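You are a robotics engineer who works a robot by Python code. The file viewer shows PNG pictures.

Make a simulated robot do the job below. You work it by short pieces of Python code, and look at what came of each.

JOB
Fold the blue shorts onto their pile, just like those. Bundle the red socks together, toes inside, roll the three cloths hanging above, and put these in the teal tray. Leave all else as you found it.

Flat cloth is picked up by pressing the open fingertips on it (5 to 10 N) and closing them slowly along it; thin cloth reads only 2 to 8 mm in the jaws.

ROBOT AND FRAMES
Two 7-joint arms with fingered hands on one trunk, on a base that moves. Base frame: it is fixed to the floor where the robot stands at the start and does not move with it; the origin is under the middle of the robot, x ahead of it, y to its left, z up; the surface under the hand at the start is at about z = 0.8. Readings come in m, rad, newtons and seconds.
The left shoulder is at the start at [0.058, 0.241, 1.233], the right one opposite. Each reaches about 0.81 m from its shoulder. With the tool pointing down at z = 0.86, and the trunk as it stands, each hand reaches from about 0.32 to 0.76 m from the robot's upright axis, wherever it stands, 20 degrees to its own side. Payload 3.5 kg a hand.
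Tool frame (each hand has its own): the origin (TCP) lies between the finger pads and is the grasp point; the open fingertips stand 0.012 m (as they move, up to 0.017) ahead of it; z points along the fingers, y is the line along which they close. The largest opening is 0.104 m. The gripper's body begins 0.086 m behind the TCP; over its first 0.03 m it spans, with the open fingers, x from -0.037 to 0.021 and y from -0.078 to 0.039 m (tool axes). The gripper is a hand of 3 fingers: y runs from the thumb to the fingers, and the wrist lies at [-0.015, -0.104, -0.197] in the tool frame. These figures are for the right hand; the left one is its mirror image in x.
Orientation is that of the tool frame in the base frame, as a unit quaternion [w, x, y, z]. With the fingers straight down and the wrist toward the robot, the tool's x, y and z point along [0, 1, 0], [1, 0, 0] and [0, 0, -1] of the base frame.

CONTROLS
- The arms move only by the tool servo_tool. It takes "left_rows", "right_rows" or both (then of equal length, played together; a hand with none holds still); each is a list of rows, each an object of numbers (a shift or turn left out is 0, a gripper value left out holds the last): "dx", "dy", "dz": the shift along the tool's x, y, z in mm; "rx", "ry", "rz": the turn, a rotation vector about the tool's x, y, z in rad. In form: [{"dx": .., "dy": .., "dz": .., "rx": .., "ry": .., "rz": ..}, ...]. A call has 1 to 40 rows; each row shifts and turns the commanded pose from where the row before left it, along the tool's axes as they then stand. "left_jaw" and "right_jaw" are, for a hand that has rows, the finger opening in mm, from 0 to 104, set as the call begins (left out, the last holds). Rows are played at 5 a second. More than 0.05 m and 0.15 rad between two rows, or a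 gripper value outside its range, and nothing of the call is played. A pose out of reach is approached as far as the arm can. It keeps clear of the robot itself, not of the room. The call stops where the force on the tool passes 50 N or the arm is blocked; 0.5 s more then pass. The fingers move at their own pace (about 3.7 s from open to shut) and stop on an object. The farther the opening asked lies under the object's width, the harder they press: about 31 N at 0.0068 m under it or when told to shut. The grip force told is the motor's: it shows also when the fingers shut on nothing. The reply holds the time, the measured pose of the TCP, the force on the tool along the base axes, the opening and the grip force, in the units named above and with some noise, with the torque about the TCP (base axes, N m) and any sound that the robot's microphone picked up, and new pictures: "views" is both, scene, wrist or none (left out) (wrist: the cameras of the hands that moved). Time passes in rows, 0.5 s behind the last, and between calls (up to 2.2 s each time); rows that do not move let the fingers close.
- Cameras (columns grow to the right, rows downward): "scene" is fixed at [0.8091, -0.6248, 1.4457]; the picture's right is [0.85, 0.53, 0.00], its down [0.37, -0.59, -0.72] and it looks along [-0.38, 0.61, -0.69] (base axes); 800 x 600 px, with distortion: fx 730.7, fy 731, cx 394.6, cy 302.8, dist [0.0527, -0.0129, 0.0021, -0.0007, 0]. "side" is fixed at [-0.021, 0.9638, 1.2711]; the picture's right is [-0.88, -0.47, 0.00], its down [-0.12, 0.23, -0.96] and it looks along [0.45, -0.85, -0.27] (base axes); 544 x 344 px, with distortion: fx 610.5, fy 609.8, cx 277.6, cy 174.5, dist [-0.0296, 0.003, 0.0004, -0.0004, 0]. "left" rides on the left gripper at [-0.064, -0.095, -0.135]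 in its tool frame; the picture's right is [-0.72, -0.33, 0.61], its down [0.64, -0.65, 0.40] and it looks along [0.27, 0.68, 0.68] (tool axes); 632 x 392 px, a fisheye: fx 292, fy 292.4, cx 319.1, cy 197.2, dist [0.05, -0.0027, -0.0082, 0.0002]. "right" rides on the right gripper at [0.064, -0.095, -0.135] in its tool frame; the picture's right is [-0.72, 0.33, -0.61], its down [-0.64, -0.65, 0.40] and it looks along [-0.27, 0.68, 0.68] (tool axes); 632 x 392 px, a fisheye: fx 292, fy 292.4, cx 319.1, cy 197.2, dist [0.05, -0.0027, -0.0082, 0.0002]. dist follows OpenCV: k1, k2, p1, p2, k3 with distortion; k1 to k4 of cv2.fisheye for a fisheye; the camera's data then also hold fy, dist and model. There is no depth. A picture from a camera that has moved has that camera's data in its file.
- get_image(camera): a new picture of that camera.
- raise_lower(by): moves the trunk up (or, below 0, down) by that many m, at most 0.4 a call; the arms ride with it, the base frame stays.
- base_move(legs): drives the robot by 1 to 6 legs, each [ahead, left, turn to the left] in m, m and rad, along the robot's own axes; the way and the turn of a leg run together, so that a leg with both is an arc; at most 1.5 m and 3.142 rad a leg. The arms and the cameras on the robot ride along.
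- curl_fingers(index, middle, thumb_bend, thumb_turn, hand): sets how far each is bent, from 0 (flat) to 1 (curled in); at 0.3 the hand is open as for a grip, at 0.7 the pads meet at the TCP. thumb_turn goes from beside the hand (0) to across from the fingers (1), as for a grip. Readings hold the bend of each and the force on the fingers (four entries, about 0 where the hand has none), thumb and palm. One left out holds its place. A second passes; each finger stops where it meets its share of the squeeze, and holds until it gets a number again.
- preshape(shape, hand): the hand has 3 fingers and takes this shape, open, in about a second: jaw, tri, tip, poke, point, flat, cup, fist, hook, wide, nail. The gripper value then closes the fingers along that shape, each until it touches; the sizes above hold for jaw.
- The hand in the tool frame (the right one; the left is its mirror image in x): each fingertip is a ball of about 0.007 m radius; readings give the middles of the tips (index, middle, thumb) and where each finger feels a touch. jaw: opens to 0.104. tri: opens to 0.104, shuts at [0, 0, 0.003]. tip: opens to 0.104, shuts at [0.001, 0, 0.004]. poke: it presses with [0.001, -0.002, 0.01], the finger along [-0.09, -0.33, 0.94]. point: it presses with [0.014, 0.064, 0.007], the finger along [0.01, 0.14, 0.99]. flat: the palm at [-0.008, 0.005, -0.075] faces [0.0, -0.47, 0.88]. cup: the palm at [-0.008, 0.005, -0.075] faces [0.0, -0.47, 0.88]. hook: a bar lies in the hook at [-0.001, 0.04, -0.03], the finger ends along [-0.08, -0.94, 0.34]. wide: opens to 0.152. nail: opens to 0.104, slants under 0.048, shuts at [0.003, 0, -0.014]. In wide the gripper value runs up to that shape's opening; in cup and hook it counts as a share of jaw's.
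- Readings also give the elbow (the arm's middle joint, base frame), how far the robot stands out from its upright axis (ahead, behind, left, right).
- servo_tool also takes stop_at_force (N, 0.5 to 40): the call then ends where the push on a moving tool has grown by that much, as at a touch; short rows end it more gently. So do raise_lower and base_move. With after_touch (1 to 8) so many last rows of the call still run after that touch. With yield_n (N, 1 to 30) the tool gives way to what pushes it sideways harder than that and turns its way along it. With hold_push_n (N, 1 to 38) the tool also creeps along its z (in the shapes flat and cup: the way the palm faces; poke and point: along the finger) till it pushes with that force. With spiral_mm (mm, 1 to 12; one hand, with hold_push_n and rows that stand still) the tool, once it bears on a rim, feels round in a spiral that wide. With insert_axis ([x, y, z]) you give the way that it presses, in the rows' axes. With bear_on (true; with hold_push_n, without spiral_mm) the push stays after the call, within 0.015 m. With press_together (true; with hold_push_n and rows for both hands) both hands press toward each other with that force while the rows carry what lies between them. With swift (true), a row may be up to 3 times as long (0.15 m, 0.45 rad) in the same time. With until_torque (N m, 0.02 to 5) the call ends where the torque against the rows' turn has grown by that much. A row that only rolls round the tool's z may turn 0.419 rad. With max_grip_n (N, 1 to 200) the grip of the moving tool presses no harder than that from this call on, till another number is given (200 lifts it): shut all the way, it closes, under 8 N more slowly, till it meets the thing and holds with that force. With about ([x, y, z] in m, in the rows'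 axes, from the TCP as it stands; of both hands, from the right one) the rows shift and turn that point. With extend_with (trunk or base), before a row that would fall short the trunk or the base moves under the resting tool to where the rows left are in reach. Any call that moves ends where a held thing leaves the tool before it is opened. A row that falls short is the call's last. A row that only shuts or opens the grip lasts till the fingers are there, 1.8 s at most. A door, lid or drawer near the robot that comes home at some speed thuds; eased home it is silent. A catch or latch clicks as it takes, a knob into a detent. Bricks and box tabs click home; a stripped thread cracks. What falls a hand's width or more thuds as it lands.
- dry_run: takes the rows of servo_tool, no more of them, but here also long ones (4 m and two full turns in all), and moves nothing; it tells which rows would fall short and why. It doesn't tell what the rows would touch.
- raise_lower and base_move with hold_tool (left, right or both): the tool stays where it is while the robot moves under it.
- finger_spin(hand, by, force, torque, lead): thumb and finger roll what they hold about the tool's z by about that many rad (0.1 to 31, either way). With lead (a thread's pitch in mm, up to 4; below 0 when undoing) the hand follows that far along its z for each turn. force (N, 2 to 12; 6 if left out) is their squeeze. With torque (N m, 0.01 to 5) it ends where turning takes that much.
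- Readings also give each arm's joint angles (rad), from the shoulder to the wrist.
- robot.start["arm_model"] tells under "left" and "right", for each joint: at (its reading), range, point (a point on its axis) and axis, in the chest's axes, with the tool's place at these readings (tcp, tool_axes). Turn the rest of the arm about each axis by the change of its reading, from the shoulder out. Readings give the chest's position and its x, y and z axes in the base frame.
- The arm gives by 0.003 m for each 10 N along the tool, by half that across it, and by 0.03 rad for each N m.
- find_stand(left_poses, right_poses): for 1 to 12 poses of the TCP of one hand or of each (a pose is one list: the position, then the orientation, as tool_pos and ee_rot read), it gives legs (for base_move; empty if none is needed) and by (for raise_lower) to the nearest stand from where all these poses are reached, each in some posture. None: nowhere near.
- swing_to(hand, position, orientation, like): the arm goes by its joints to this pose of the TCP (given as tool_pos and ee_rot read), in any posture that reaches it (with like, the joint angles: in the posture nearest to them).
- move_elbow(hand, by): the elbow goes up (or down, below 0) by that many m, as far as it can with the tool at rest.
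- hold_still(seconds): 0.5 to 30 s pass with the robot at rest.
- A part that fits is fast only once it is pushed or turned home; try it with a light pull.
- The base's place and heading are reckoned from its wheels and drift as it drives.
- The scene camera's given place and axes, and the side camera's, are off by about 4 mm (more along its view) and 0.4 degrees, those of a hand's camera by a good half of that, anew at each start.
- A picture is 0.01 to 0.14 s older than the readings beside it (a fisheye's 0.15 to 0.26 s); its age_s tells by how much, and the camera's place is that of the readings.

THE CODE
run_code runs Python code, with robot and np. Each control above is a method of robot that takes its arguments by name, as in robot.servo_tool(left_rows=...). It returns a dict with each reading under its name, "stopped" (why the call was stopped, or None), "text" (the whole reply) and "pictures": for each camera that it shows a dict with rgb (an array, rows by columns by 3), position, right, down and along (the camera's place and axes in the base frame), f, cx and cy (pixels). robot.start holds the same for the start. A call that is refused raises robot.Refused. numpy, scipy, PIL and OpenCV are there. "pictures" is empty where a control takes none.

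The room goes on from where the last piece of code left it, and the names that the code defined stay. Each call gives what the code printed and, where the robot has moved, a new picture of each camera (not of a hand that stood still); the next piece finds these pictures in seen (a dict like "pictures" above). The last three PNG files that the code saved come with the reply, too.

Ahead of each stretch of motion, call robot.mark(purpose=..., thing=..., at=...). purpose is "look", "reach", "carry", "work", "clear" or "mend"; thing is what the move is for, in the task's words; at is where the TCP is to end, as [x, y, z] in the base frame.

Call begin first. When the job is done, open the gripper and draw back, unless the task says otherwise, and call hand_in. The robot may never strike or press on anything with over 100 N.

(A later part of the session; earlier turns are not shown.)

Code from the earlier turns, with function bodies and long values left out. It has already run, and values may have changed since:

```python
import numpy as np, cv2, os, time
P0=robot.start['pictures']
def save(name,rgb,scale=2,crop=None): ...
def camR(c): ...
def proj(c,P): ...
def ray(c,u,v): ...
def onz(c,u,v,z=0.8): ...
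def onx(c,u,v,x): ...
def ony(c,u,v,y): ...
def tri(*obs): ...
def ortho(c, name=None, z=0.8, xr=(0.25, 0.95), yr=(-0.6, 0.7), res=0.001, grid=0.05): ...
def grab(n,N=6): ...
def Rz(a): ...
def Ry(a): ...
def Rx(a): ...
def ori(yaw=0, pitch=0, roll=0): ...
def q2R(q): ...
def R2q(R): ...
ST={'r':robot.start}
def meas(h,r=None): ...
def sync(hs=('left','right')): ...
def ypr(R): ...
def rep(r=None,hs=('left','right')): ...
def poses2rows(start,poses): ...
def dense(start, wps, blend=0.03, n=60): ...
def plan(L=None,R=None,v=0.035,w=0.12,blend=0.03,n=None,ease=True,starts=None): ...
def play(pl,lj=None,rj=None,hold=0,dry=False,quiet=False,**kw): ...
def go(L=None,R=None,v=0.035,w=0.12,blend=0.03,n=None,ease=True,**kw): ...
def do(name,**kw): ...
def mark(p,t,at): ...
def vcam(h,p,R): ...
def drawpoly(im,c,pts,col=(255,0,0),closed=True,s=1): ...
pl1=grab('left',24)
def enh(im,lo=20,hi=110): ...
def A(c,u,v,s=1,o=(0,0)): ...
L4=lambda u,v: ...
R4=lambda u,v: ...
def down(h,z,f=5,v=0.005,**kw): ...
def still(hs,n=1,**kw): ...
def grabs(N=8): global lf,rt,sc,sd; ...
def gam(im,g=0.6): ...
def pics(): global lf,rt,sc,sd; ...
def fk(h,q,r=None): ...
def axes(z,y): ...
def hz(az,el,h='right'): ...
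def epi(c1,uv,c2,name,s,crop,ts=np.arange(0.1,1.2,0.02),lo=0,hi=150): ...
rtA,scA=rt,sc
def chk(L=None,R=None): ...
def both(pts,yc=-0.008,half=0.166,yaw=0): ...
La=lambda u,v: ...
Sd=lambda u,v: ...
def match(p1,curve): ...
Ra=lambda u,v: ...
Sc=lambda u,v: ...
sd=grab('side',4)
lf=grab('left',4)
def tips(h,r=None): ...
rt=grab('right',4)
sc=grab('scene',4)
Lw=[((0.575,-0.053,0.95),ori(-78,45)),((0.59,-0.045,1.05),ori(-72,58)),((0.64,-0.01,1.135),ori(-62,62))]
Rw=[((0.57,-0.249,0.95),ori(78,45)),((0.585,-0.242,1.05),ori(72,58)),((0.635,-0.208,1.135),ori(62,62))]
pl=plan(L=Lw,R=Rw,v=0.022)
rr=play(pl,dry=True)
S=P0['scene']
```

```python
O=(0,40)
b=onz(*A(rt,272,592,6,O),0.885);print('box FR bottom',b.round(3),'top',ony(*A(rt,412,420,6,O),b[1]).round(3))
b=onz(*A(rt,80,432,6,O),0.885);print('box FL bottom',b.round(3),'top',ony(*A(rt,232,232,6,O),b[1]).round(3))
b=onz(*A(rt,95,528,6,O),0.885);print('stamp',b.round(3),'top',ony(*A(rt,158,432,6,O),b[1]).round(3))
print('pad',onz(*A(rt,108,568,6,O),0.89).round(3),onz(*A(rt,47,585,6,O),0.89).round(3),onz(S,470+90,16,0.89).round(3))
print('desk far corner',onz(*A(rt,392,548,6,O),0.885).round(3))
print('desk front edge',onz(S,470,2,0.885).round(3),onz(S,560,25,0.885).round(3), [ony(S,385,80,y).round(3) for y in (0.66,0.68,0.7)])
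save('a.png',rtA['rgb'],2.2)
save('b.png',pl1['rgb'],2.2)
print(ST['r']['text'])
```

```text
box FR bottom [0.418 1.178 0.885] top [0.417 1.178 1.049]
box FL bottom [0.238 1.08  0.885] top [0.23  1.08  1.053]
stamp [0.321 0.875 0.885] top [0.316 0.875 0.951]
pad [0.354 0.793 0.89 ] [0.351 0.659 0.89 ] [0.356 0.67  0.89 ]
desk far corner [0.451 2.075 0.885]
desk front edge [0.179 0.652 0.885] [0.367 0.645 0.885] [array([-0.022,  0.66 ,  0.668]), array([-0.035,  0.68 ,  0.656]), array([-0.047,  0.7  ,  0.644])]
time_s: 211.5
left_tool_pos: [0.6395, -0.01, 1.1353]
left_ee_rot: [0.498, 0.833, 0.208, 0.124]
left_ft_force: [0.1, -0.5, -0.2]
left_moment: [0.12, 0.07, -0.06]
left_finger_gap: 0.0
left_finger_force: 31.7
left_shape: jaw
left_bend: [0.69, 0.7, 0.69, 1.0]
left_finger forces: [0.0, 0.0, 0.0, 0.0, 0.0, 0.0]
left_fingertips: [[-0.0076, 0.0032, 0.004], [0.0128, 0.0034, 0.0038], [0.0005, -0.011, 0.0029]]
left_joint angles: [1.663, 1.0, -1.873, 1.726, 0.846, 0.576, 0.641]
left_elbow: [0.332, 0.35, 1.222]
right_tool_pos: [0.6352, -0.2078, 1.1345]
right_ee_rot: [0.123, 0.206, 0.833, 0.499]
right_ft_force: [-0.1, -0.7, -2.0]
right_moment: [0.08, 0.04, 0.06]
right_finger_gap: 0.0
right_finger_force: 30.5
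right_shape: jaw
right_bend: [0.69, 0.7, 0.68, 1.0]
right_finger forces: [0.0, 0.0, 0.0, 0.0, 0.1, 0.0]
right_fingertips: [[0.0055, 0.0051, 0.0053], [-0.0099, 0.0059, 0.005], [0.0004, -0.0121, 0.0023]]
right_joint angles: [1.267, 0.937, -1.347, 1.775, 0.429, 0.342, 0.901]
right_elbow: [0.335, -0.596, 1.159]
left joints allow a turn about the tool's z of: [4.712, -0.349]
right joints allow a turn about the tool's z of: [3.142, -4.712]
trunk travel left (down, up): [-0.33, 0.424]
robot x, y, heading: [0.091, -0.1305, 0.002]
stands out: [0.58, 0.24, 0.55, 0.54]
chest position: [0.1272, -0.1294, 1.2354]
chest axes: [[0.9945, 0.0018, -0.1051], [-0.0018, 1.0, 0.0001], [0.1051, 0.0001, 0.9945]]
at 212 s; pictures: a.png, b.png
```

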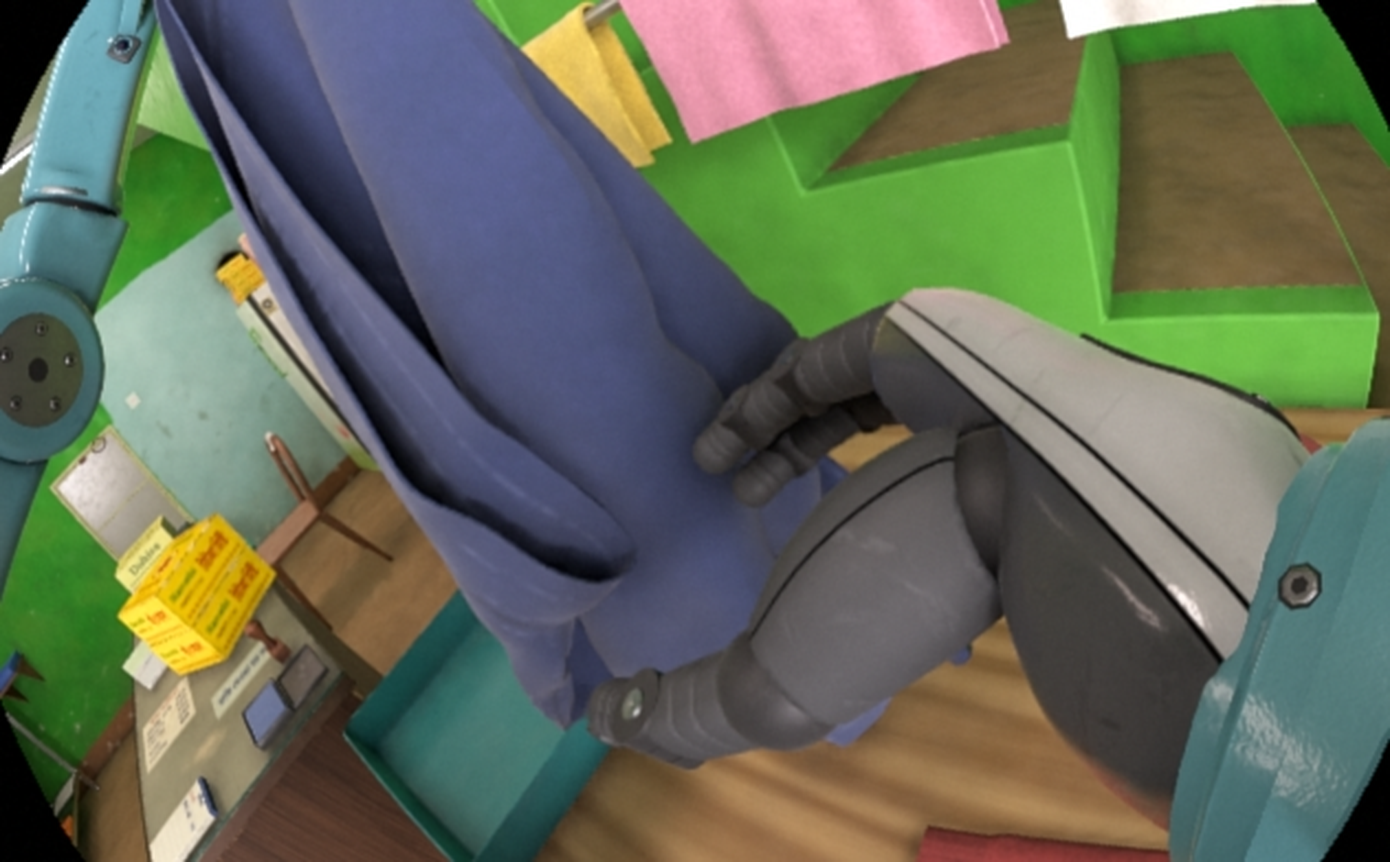

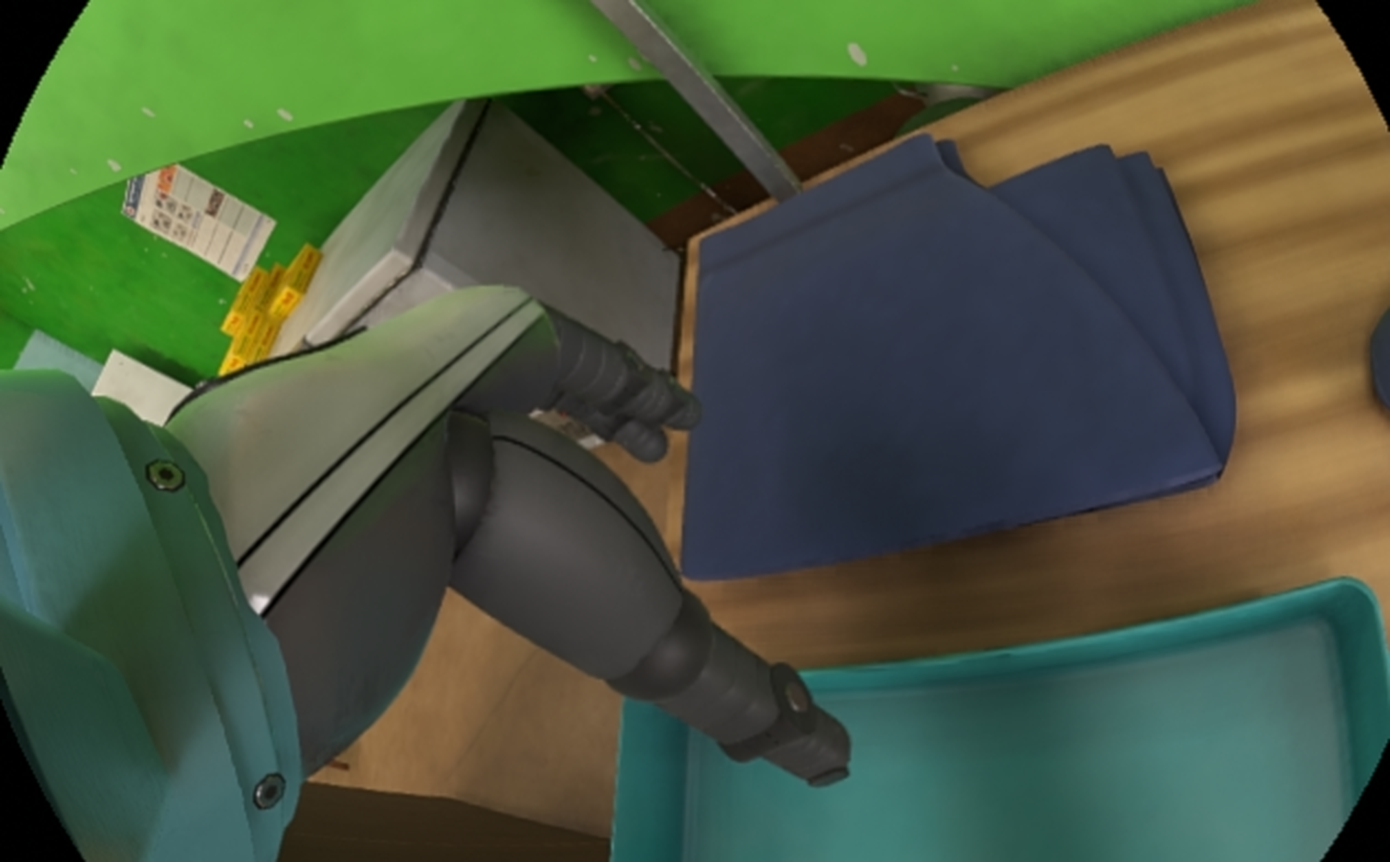

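```python
ortho(pl1,'o1.png',z=0.828,xr=(0.55,0.97),yr=(0.25,0.67),res=0.0005,grid=0.05)
for uv in ((700,238),(930,137),(683,573),(1222,468),(1108,146)):
    print(uv,onz(pl1,uv[0]/2.2,uv[1]/2.2,0.828).round(3))
print('post',onz(pl1,790/2.2,195/2.2,0.8).round(3))
# hanging geometry now
pics()
print('waist left corner',tri((sd,500/2.5,500/2.5),(sc,1245/2,595/2)))
save('a.png',enh(sd['rgb'],0,160),8,(170,80,310,215))
save('b.png',enh(sc['rgb'],0,160),5,(400,60,680,420))
```

```text
(700, 238) [0.92  0.586 0.828]
(930, 137) [0.899 0.397 0.828]
(683, 573) [0.655 0.595 0.828]
(1222, 468) [0.634 0.324 0.828]
(1108, 146) [0.824 0.303 0.828]
post [0.951 0.518 0.8  ]
waist left corner (array([ 0.6965, -0.0134,  0.8933]), [0.0186, 0.0186])
at 214 s; pictures: o1.png, a.png, b.png
```

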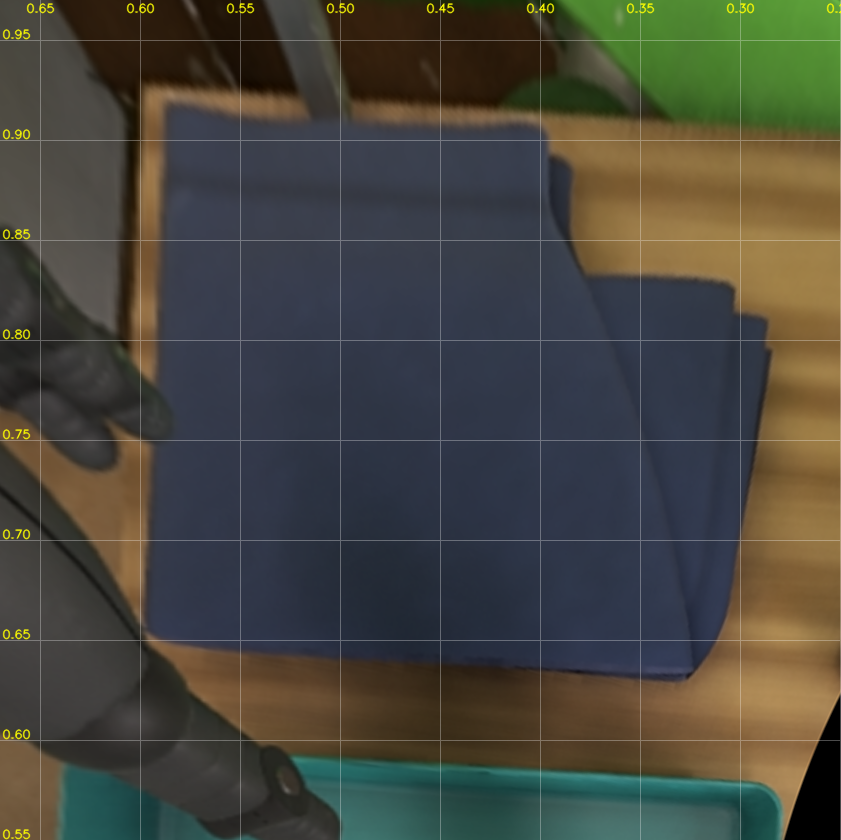

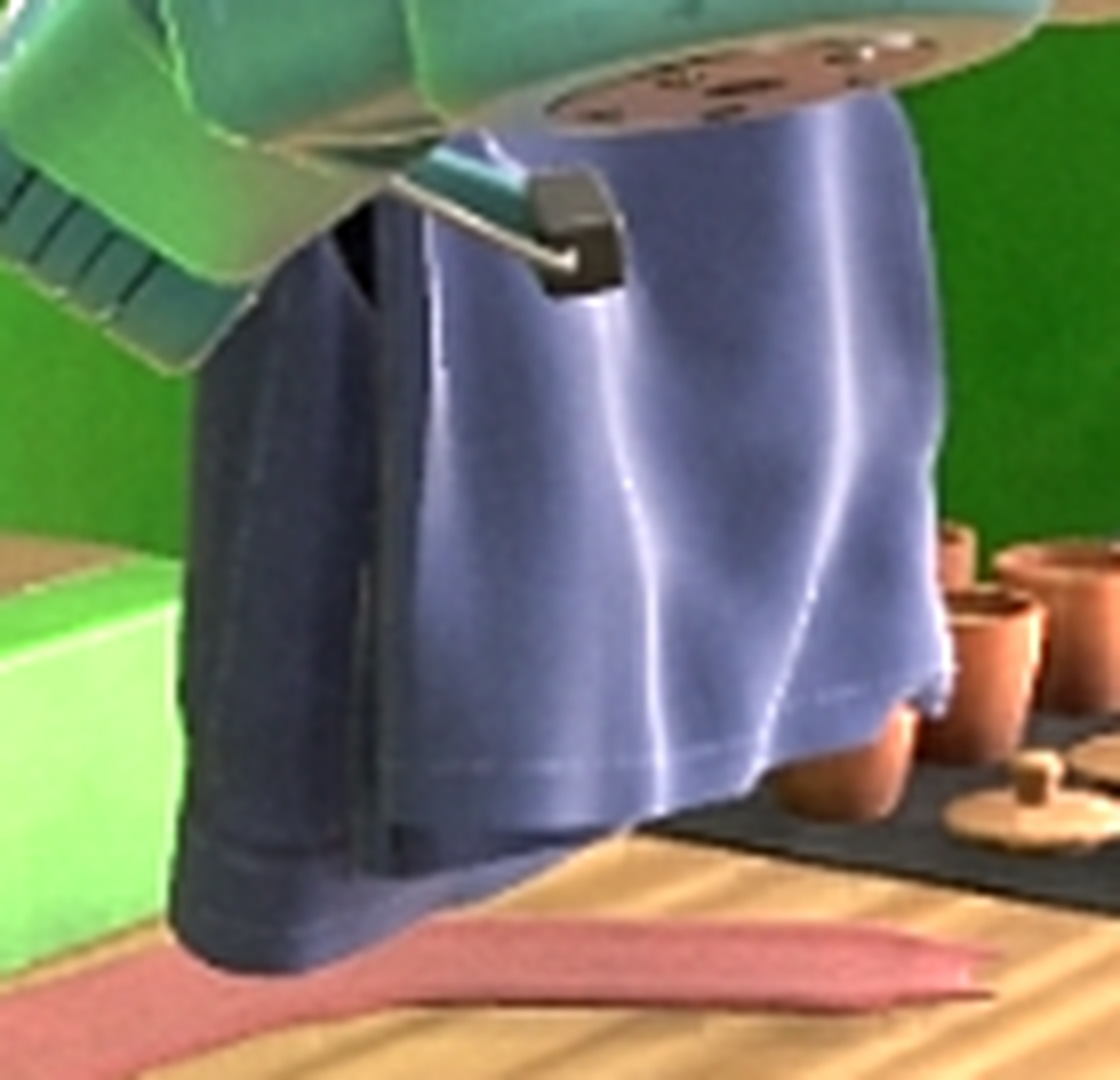

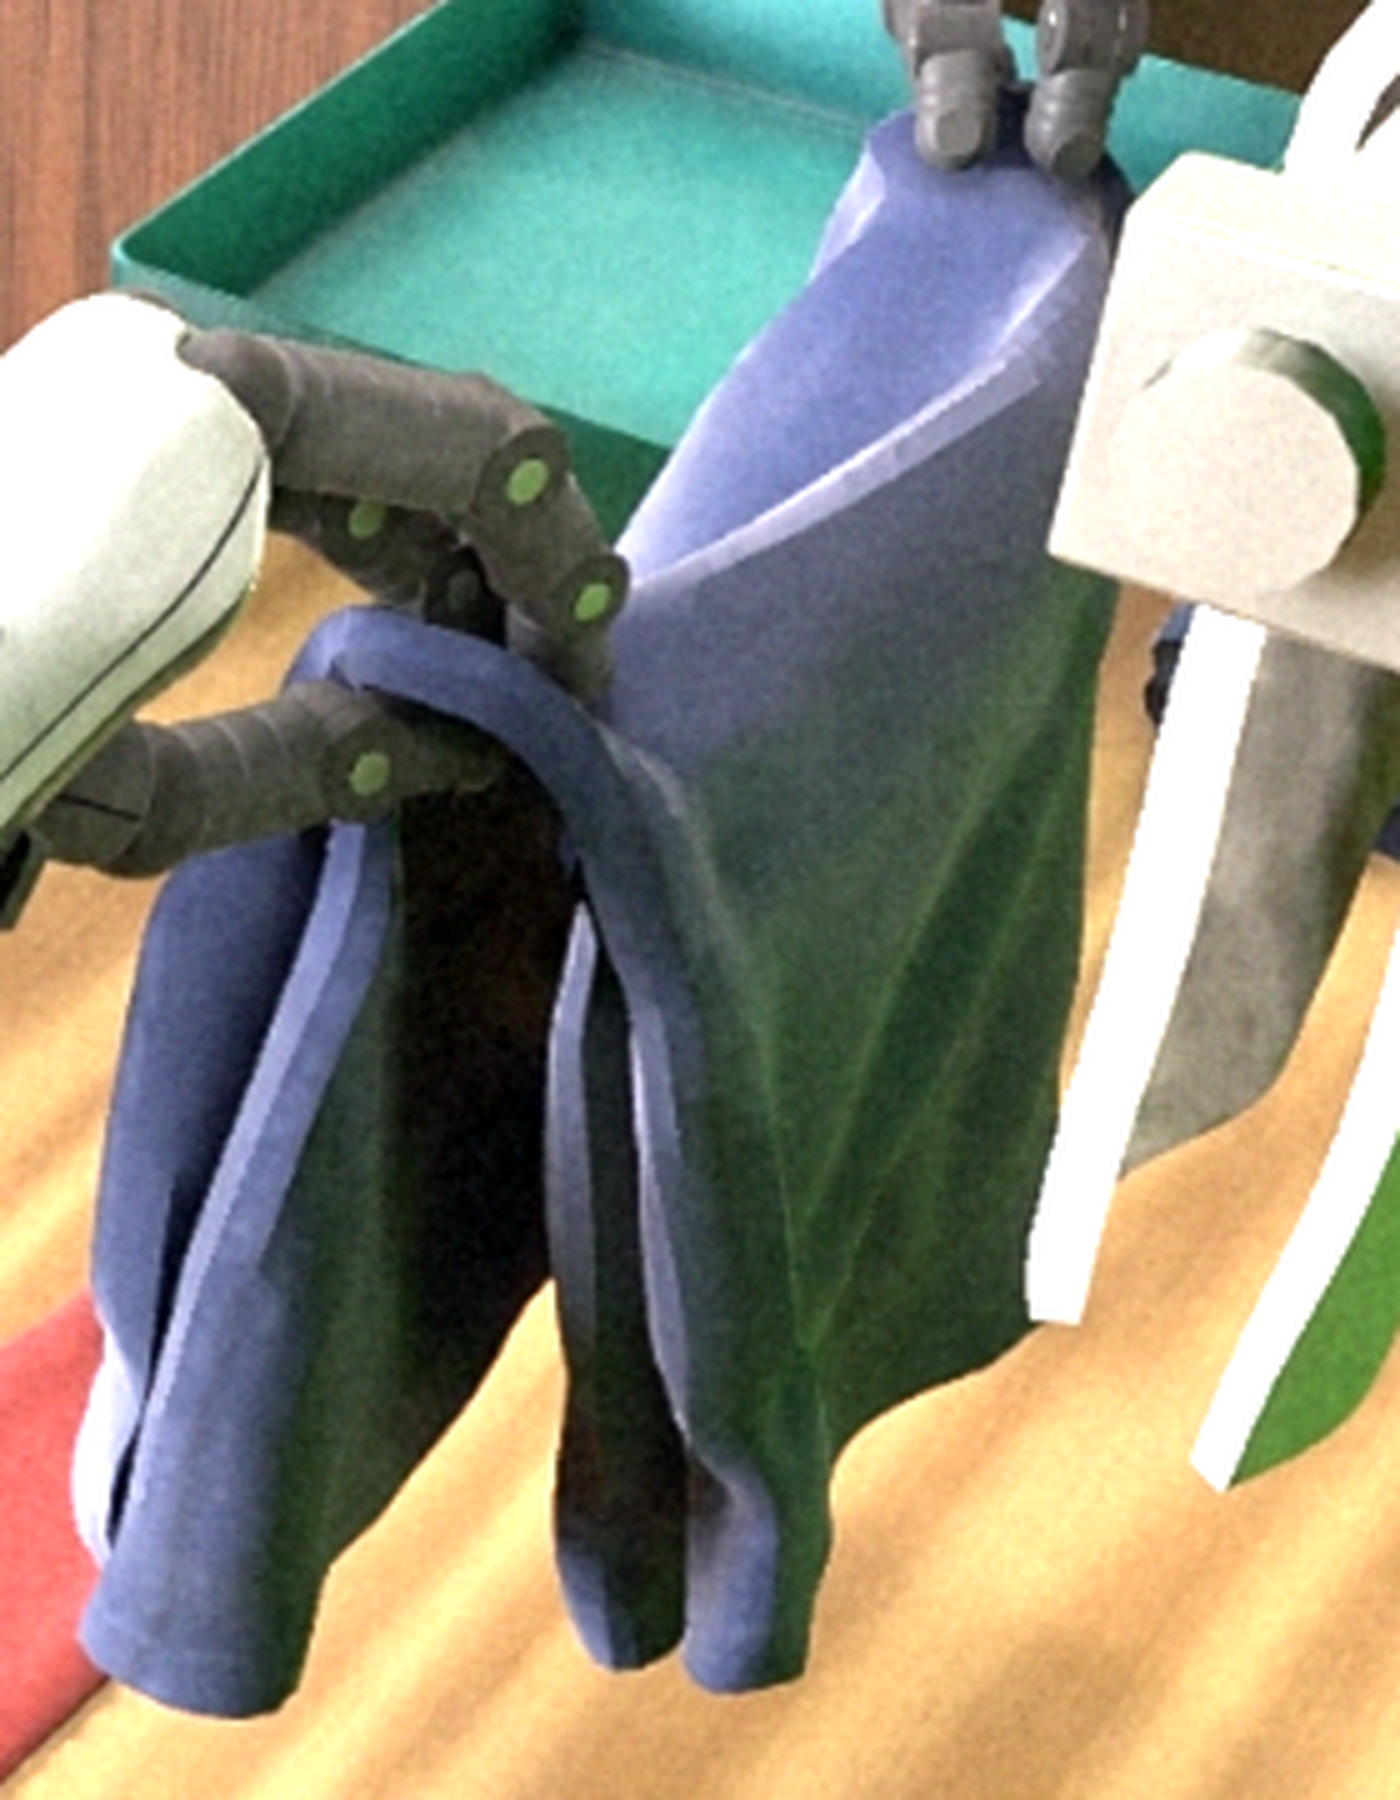

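```python
print(ony(sd,170+260/8,80+970/8,0.0),ony(sd,170+400/8,80+870/8,-0.01))
mark('carry','blue shorts',(0.661,0.47,1.135))
r=do('base_move',legs=[[0.022,0.48,0.0]]);sync()
print(r['text'])
pics()
save('a.png',enh(sd['rgb'],0,200),2.5)
save('b.png',lf['rgb'],2.2)
save('c.png',rt['rgb'],2.2)
```

```text
[0.6598 0.     0.8933] [ 0.6236 -0.01    0.922 ]
time_s: 217.1
left_tool_pos: [0.6547, 0.4713, 1.135]
left_ee_rot: [0.498, 0.832, 0.211, 0.127]
left_ft_force: [0.3, -0.4, -0.2]
left_moment: [0.12, 0.1, -0.08]
left_finger_gap: 0.0
left_finger_force: 30.8
left_shape: jaw
left_bend: [0.69, 0.7, 0.69, 1.0]
left_finger forces: [0.0, 0.0, 0.1, 0.1, 0.0, 0.0]
left_fingertips: [[-0.0076, 0.0032, 0.004], [0.0128, 0.0034, 0.0038], [0.0005, -0.011, 0.0029]]
left_joint angles: [1.66, 0.998, -1.871, 1.724, 0.846, 0.578, 0.639]
left_elbow: [0.345, 0.83, 1.222]
right_tool_pos: [0.6521, 0.2735, 1.1349]
right_ee_rot: [0.12, 0.202, 0.833, 0.501]
right_ft_force: [-0.1, -0.6, -1.5]
right_moment: [0.02, 0.06, 0.08]
right_finger_gap: 0.0
right_finger_force: 30.9
right_shape: jaw
right_bend: [0.69, 0.7, 0.68, 1.0]
right_finger forces: [0.0, 0.0, 0.1, 0.1, 0.0, 0.1]
right_fingertips: [[0.0055, 0.0051, 0.0053], [-0.0099, 0.0059, 0.005], [0.0004, -0.0121, 0.0023]]
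right_joint angles: [1.267, 0.939, -1.347, 1.775, 0.429, 0.344, 0.901]
right_elbow: [0.355, -0.116, 1.159]
trunk travel left (down, up): [-0.33, 0.425]
robot x, y, heading: [0.1057, 0.3496, 0.015]
stands out: [0.58, 0.24, 0.55, 0.54]
chest position: [0.1434, 0.3476, 1.2354]
chest axes: [[0.9944, 0.0107, -0.1049], [-0.0107, 0.9999, 0.001], [0.1049, 0.0001, 0.9945]]
at 217 s; pictures: scene, right, left, side, a.png, b.png, c.png
```

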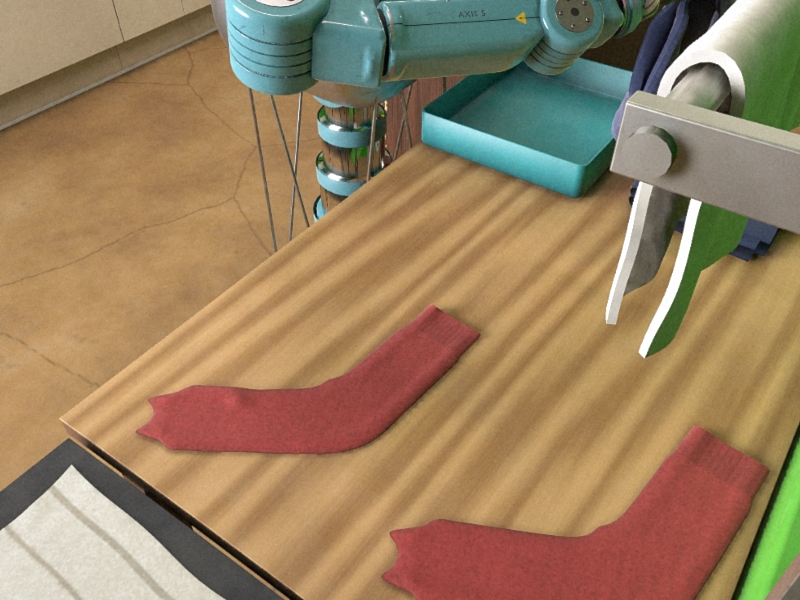

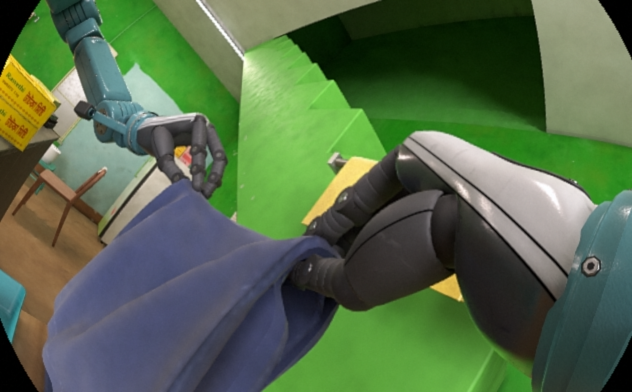

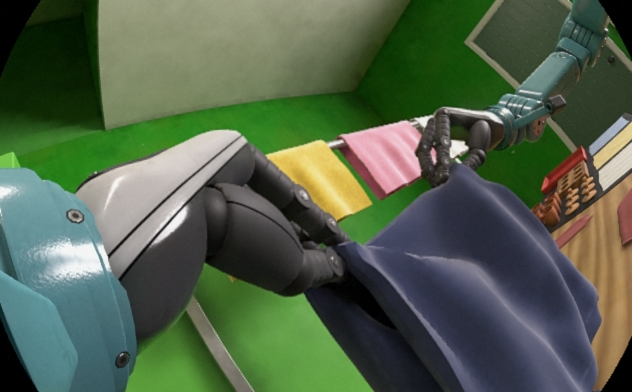

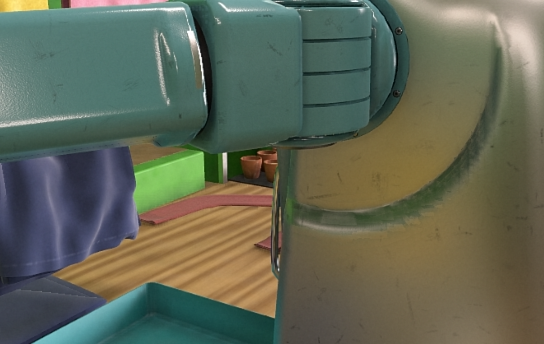

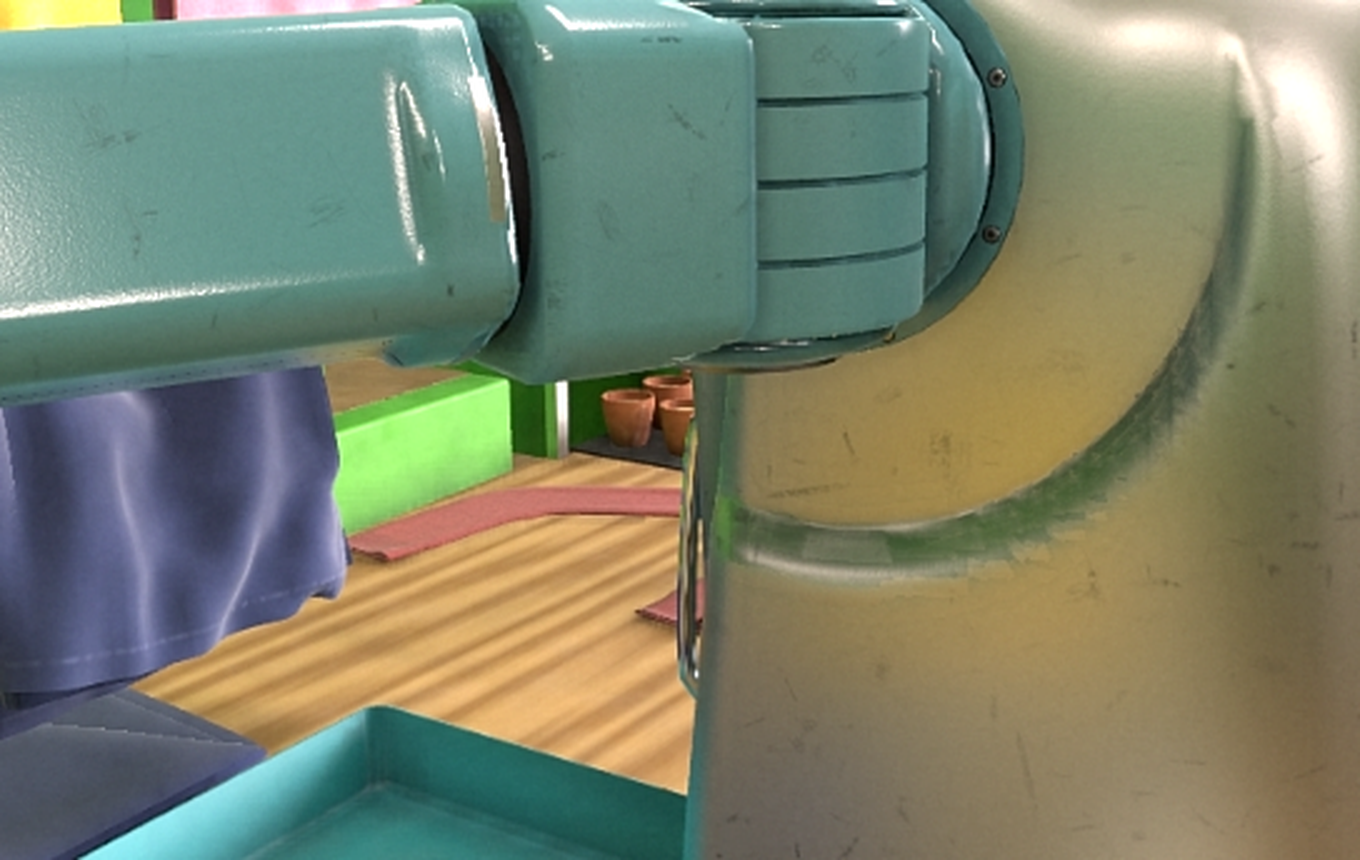

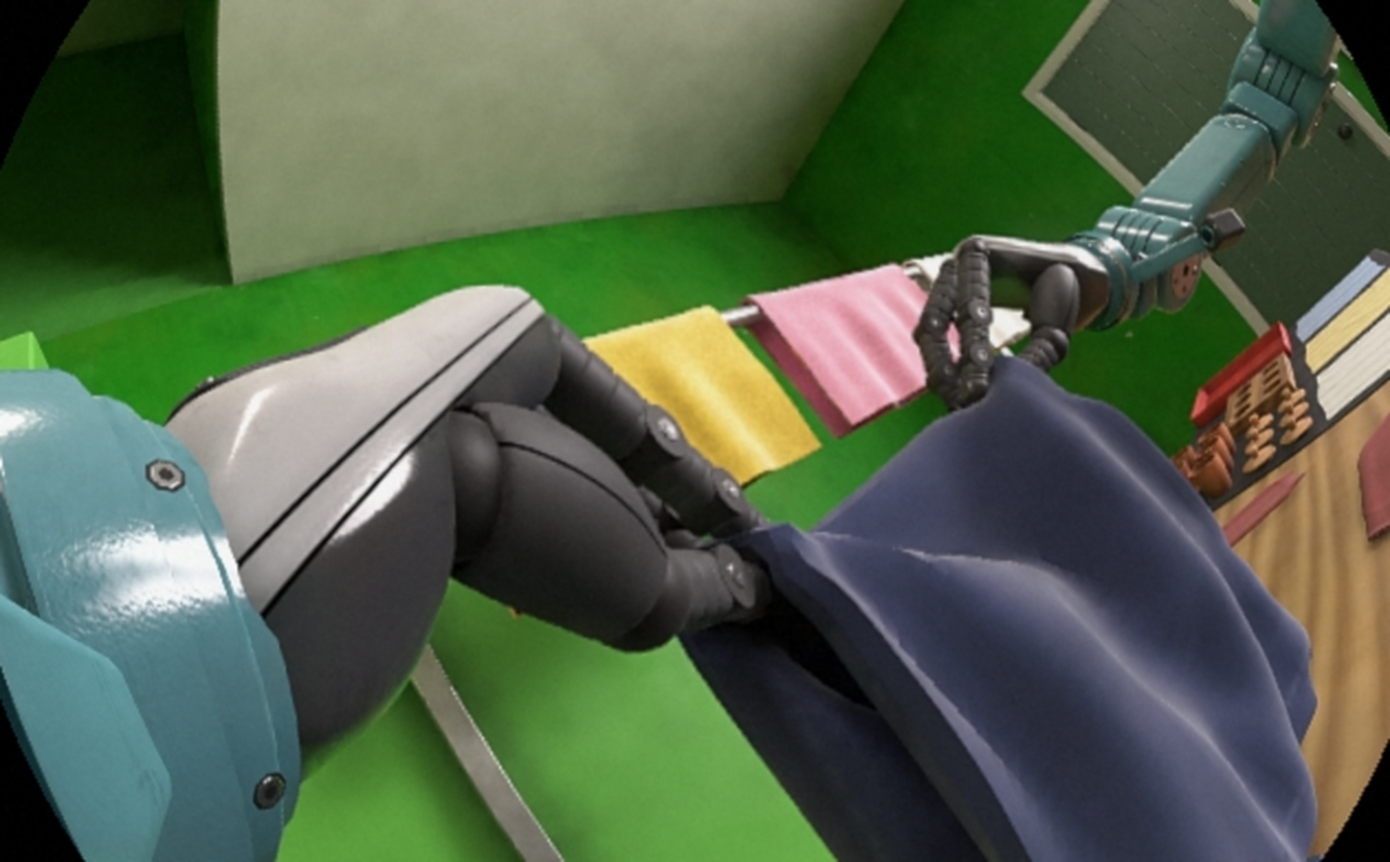

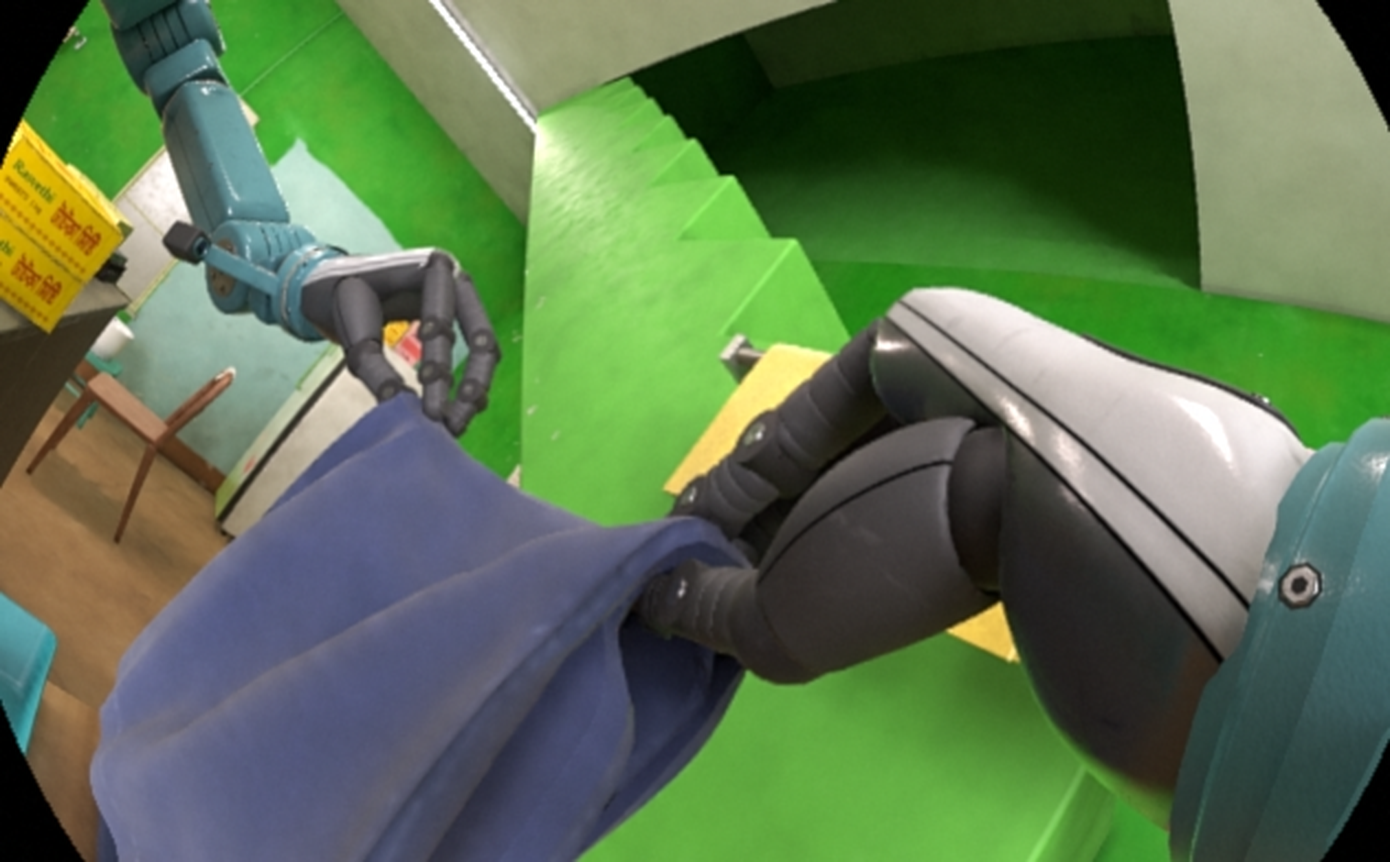

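```python
print('tray corner',onz(rt,55/2.2,635/2.2,0.855).round(3))
print('sock cuff',onz(lf,1368/2.2,540/2.2,0.803).round(3),onz(sc,480,334,0.803).round(3),' far toe',onz(lf,1302/2.2,473/2.2,0.803).round(3),onz(sc,391,532,0.803).round(3),onz(sc,383,577,0.803).round(3))
for xf,yl,yr,pt in ((0.89,-25,28,60),(0.885,-30,32,60),(0.875,-35,38,62)):
    Lw=[((0.76,0.55,1.11),ori(-50,62)),((xf,0.565,1.095),ori(yl,pt))]
    Rw=[((0.75,0.345,1.11),ori(50,62)),((xf-0.015,0.356,1.095),ori(yr,pt))]
    Lw2=[((xf-0.003,0.565,1.07),ori(yl,pt)),((xf-0.04,0.565,1.05),ori(yl-10,pt)),((0.76,0.565,0.955),ori(-55,55)),((0.668,0.565,0.862),ori(-65,45))]
    Rw2=[((xf-0.018,0.356,1.07),ori(yr,pt)),((xf-0.055,0.356,1.05),ori(yr+10,pt)),((0.745,0.356,0.955),ori(55,55)),((0.653,0.356,0.862),ori(65,45))]
    pl=plan(L=Lw+Lw2,R=Rw+Rw2,v=0.03,blend=0.005)
    rr=play(pl,dry=True)
```

```text
tray corner [0.583 0.592 0.855]
sock cuff [ 0.566 -0.061  0.803] [ 0.571 -0.049  0.803]  far toe [ 0.615 -0.344  0.803] [ 0.618 -0.326  0.803] [ 0.635 -0.367  0.803]
dry 21 every row is in reach
left fingertips at the last pose, as now bent (base frame): [[0.664, 0.558, 0.861], [0.681, 0.566, 0.862], [0.667, 0.571, 0.852]]
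right fingertips at the last pose, as now bent (base frame): [[0.651, 0.365, 0.861], [0.666, 0.359, 0.862], [0.651, 0.351, 0.852]]
dry 21 every row is in reach
left fingertips at the last pose, as now bent (base frame): [[0.664, 0.558, 0.861], [0.681, 0.565, 0.862], [0.666, 0.571, 0.852]]
right fingertips at the last pose, as now bent (base frame): [[0.651, 0.365, 0.861], [0.665, 0.359, 0.862], [0.651, 0.351, 0.851]]
dry 20 every row is in reach
left fingertips at the last pose, as now bent (base frame): [[0.664, 0.558, 0.861], [0.681, 0.566, 0.862], [0.667, 0.571, 0.852]]
right fingertips at the last pose, as now bent (base frame): [[0.651, 0.365, 0.861], [0.665, 0.359, 0.862], [0.651, 0.351, 0.851]]
at 219 s; pictures: scene, side
```

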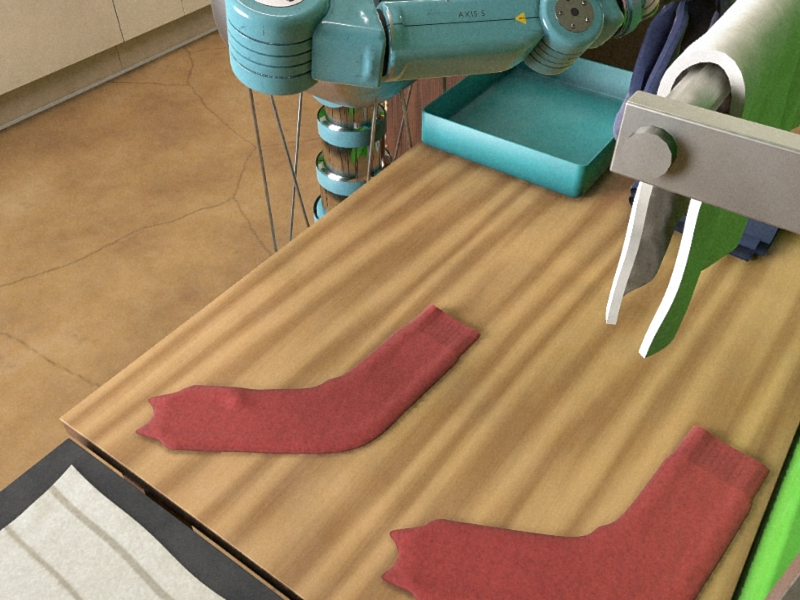

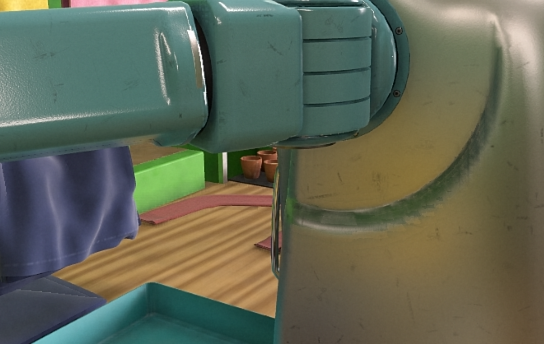

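```python
Lw=[((0.76,0.535,1.108),ori(-50,62)),((0.882,0.552,1.097),ori(-33,62))]
Rw=[((0.75,0.33,1.108),ori(50,62)),((0.868,0.343,1.097),ori(35,62))]
pl=plan(L=Lw,R=Rw,v=0.018,blend=0.04)
rr=play(pl,dry=True)
if 'every row' in rr['text']:
    mark('carry','blue shorts',(0.882,0.552,1.097))
    play(pl,hold=2)
    pics()
    save('a.png',enh(sc['rgb'],0,180),4,(560,0,800,300))
    save('b.png',lf['rgb'],2.2)
    save('c.png',rt['rgb'],2.2)
```

```text
dry 15 every row is in reach
left fingertips at the last pose, as now bent (base frame): [[0.882, 0.544, 1.097], [0.893, 0.56, 1.098], [0.88, 0.555, 1.085]]
right fingertips at the last pose, as now bent (base frame): [[0.87, 0.352, 1.098], [0.879, 0.339, 1.099], [0.866, 0.342, 1.085]]
t 223.0 stopped: None
  left [0.8821 0.5512 1.0956] ypr [-33.2  61.8  -0.2] err [ 0.1 -0.8 -1.4] F [-0.9, -4.0, -0.5] gap 0.0 grip 31.3 ff [0.0, 0.0, 0.0, 0.0, 0.0, 0.1] q [ 1.49  0.47 -1.78  0.66  0.95  0.61  0.72]
  right [0.8679 0.347  1.097 ] ypr [35.2 62.  -0. ] err [-0.1  4.   0. ] F [-1.3, 3.0, -1.2] gap 0.0 grip 30.9 ff [0.1, 0.1, 0.0, 0.0, 0.0, 0.1] q [ 1.2   0.17 -0.98  0.83  0.34  0.16  0.56]
   ["left joints allow a turn about the tool's z of: [0.175, -0.349]", "right joints allow a turn about the tool's z of: [0.698, -0.524]"]
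at 223 s; pictures: scene, right, left, side, a.png, b.png, c.png
```

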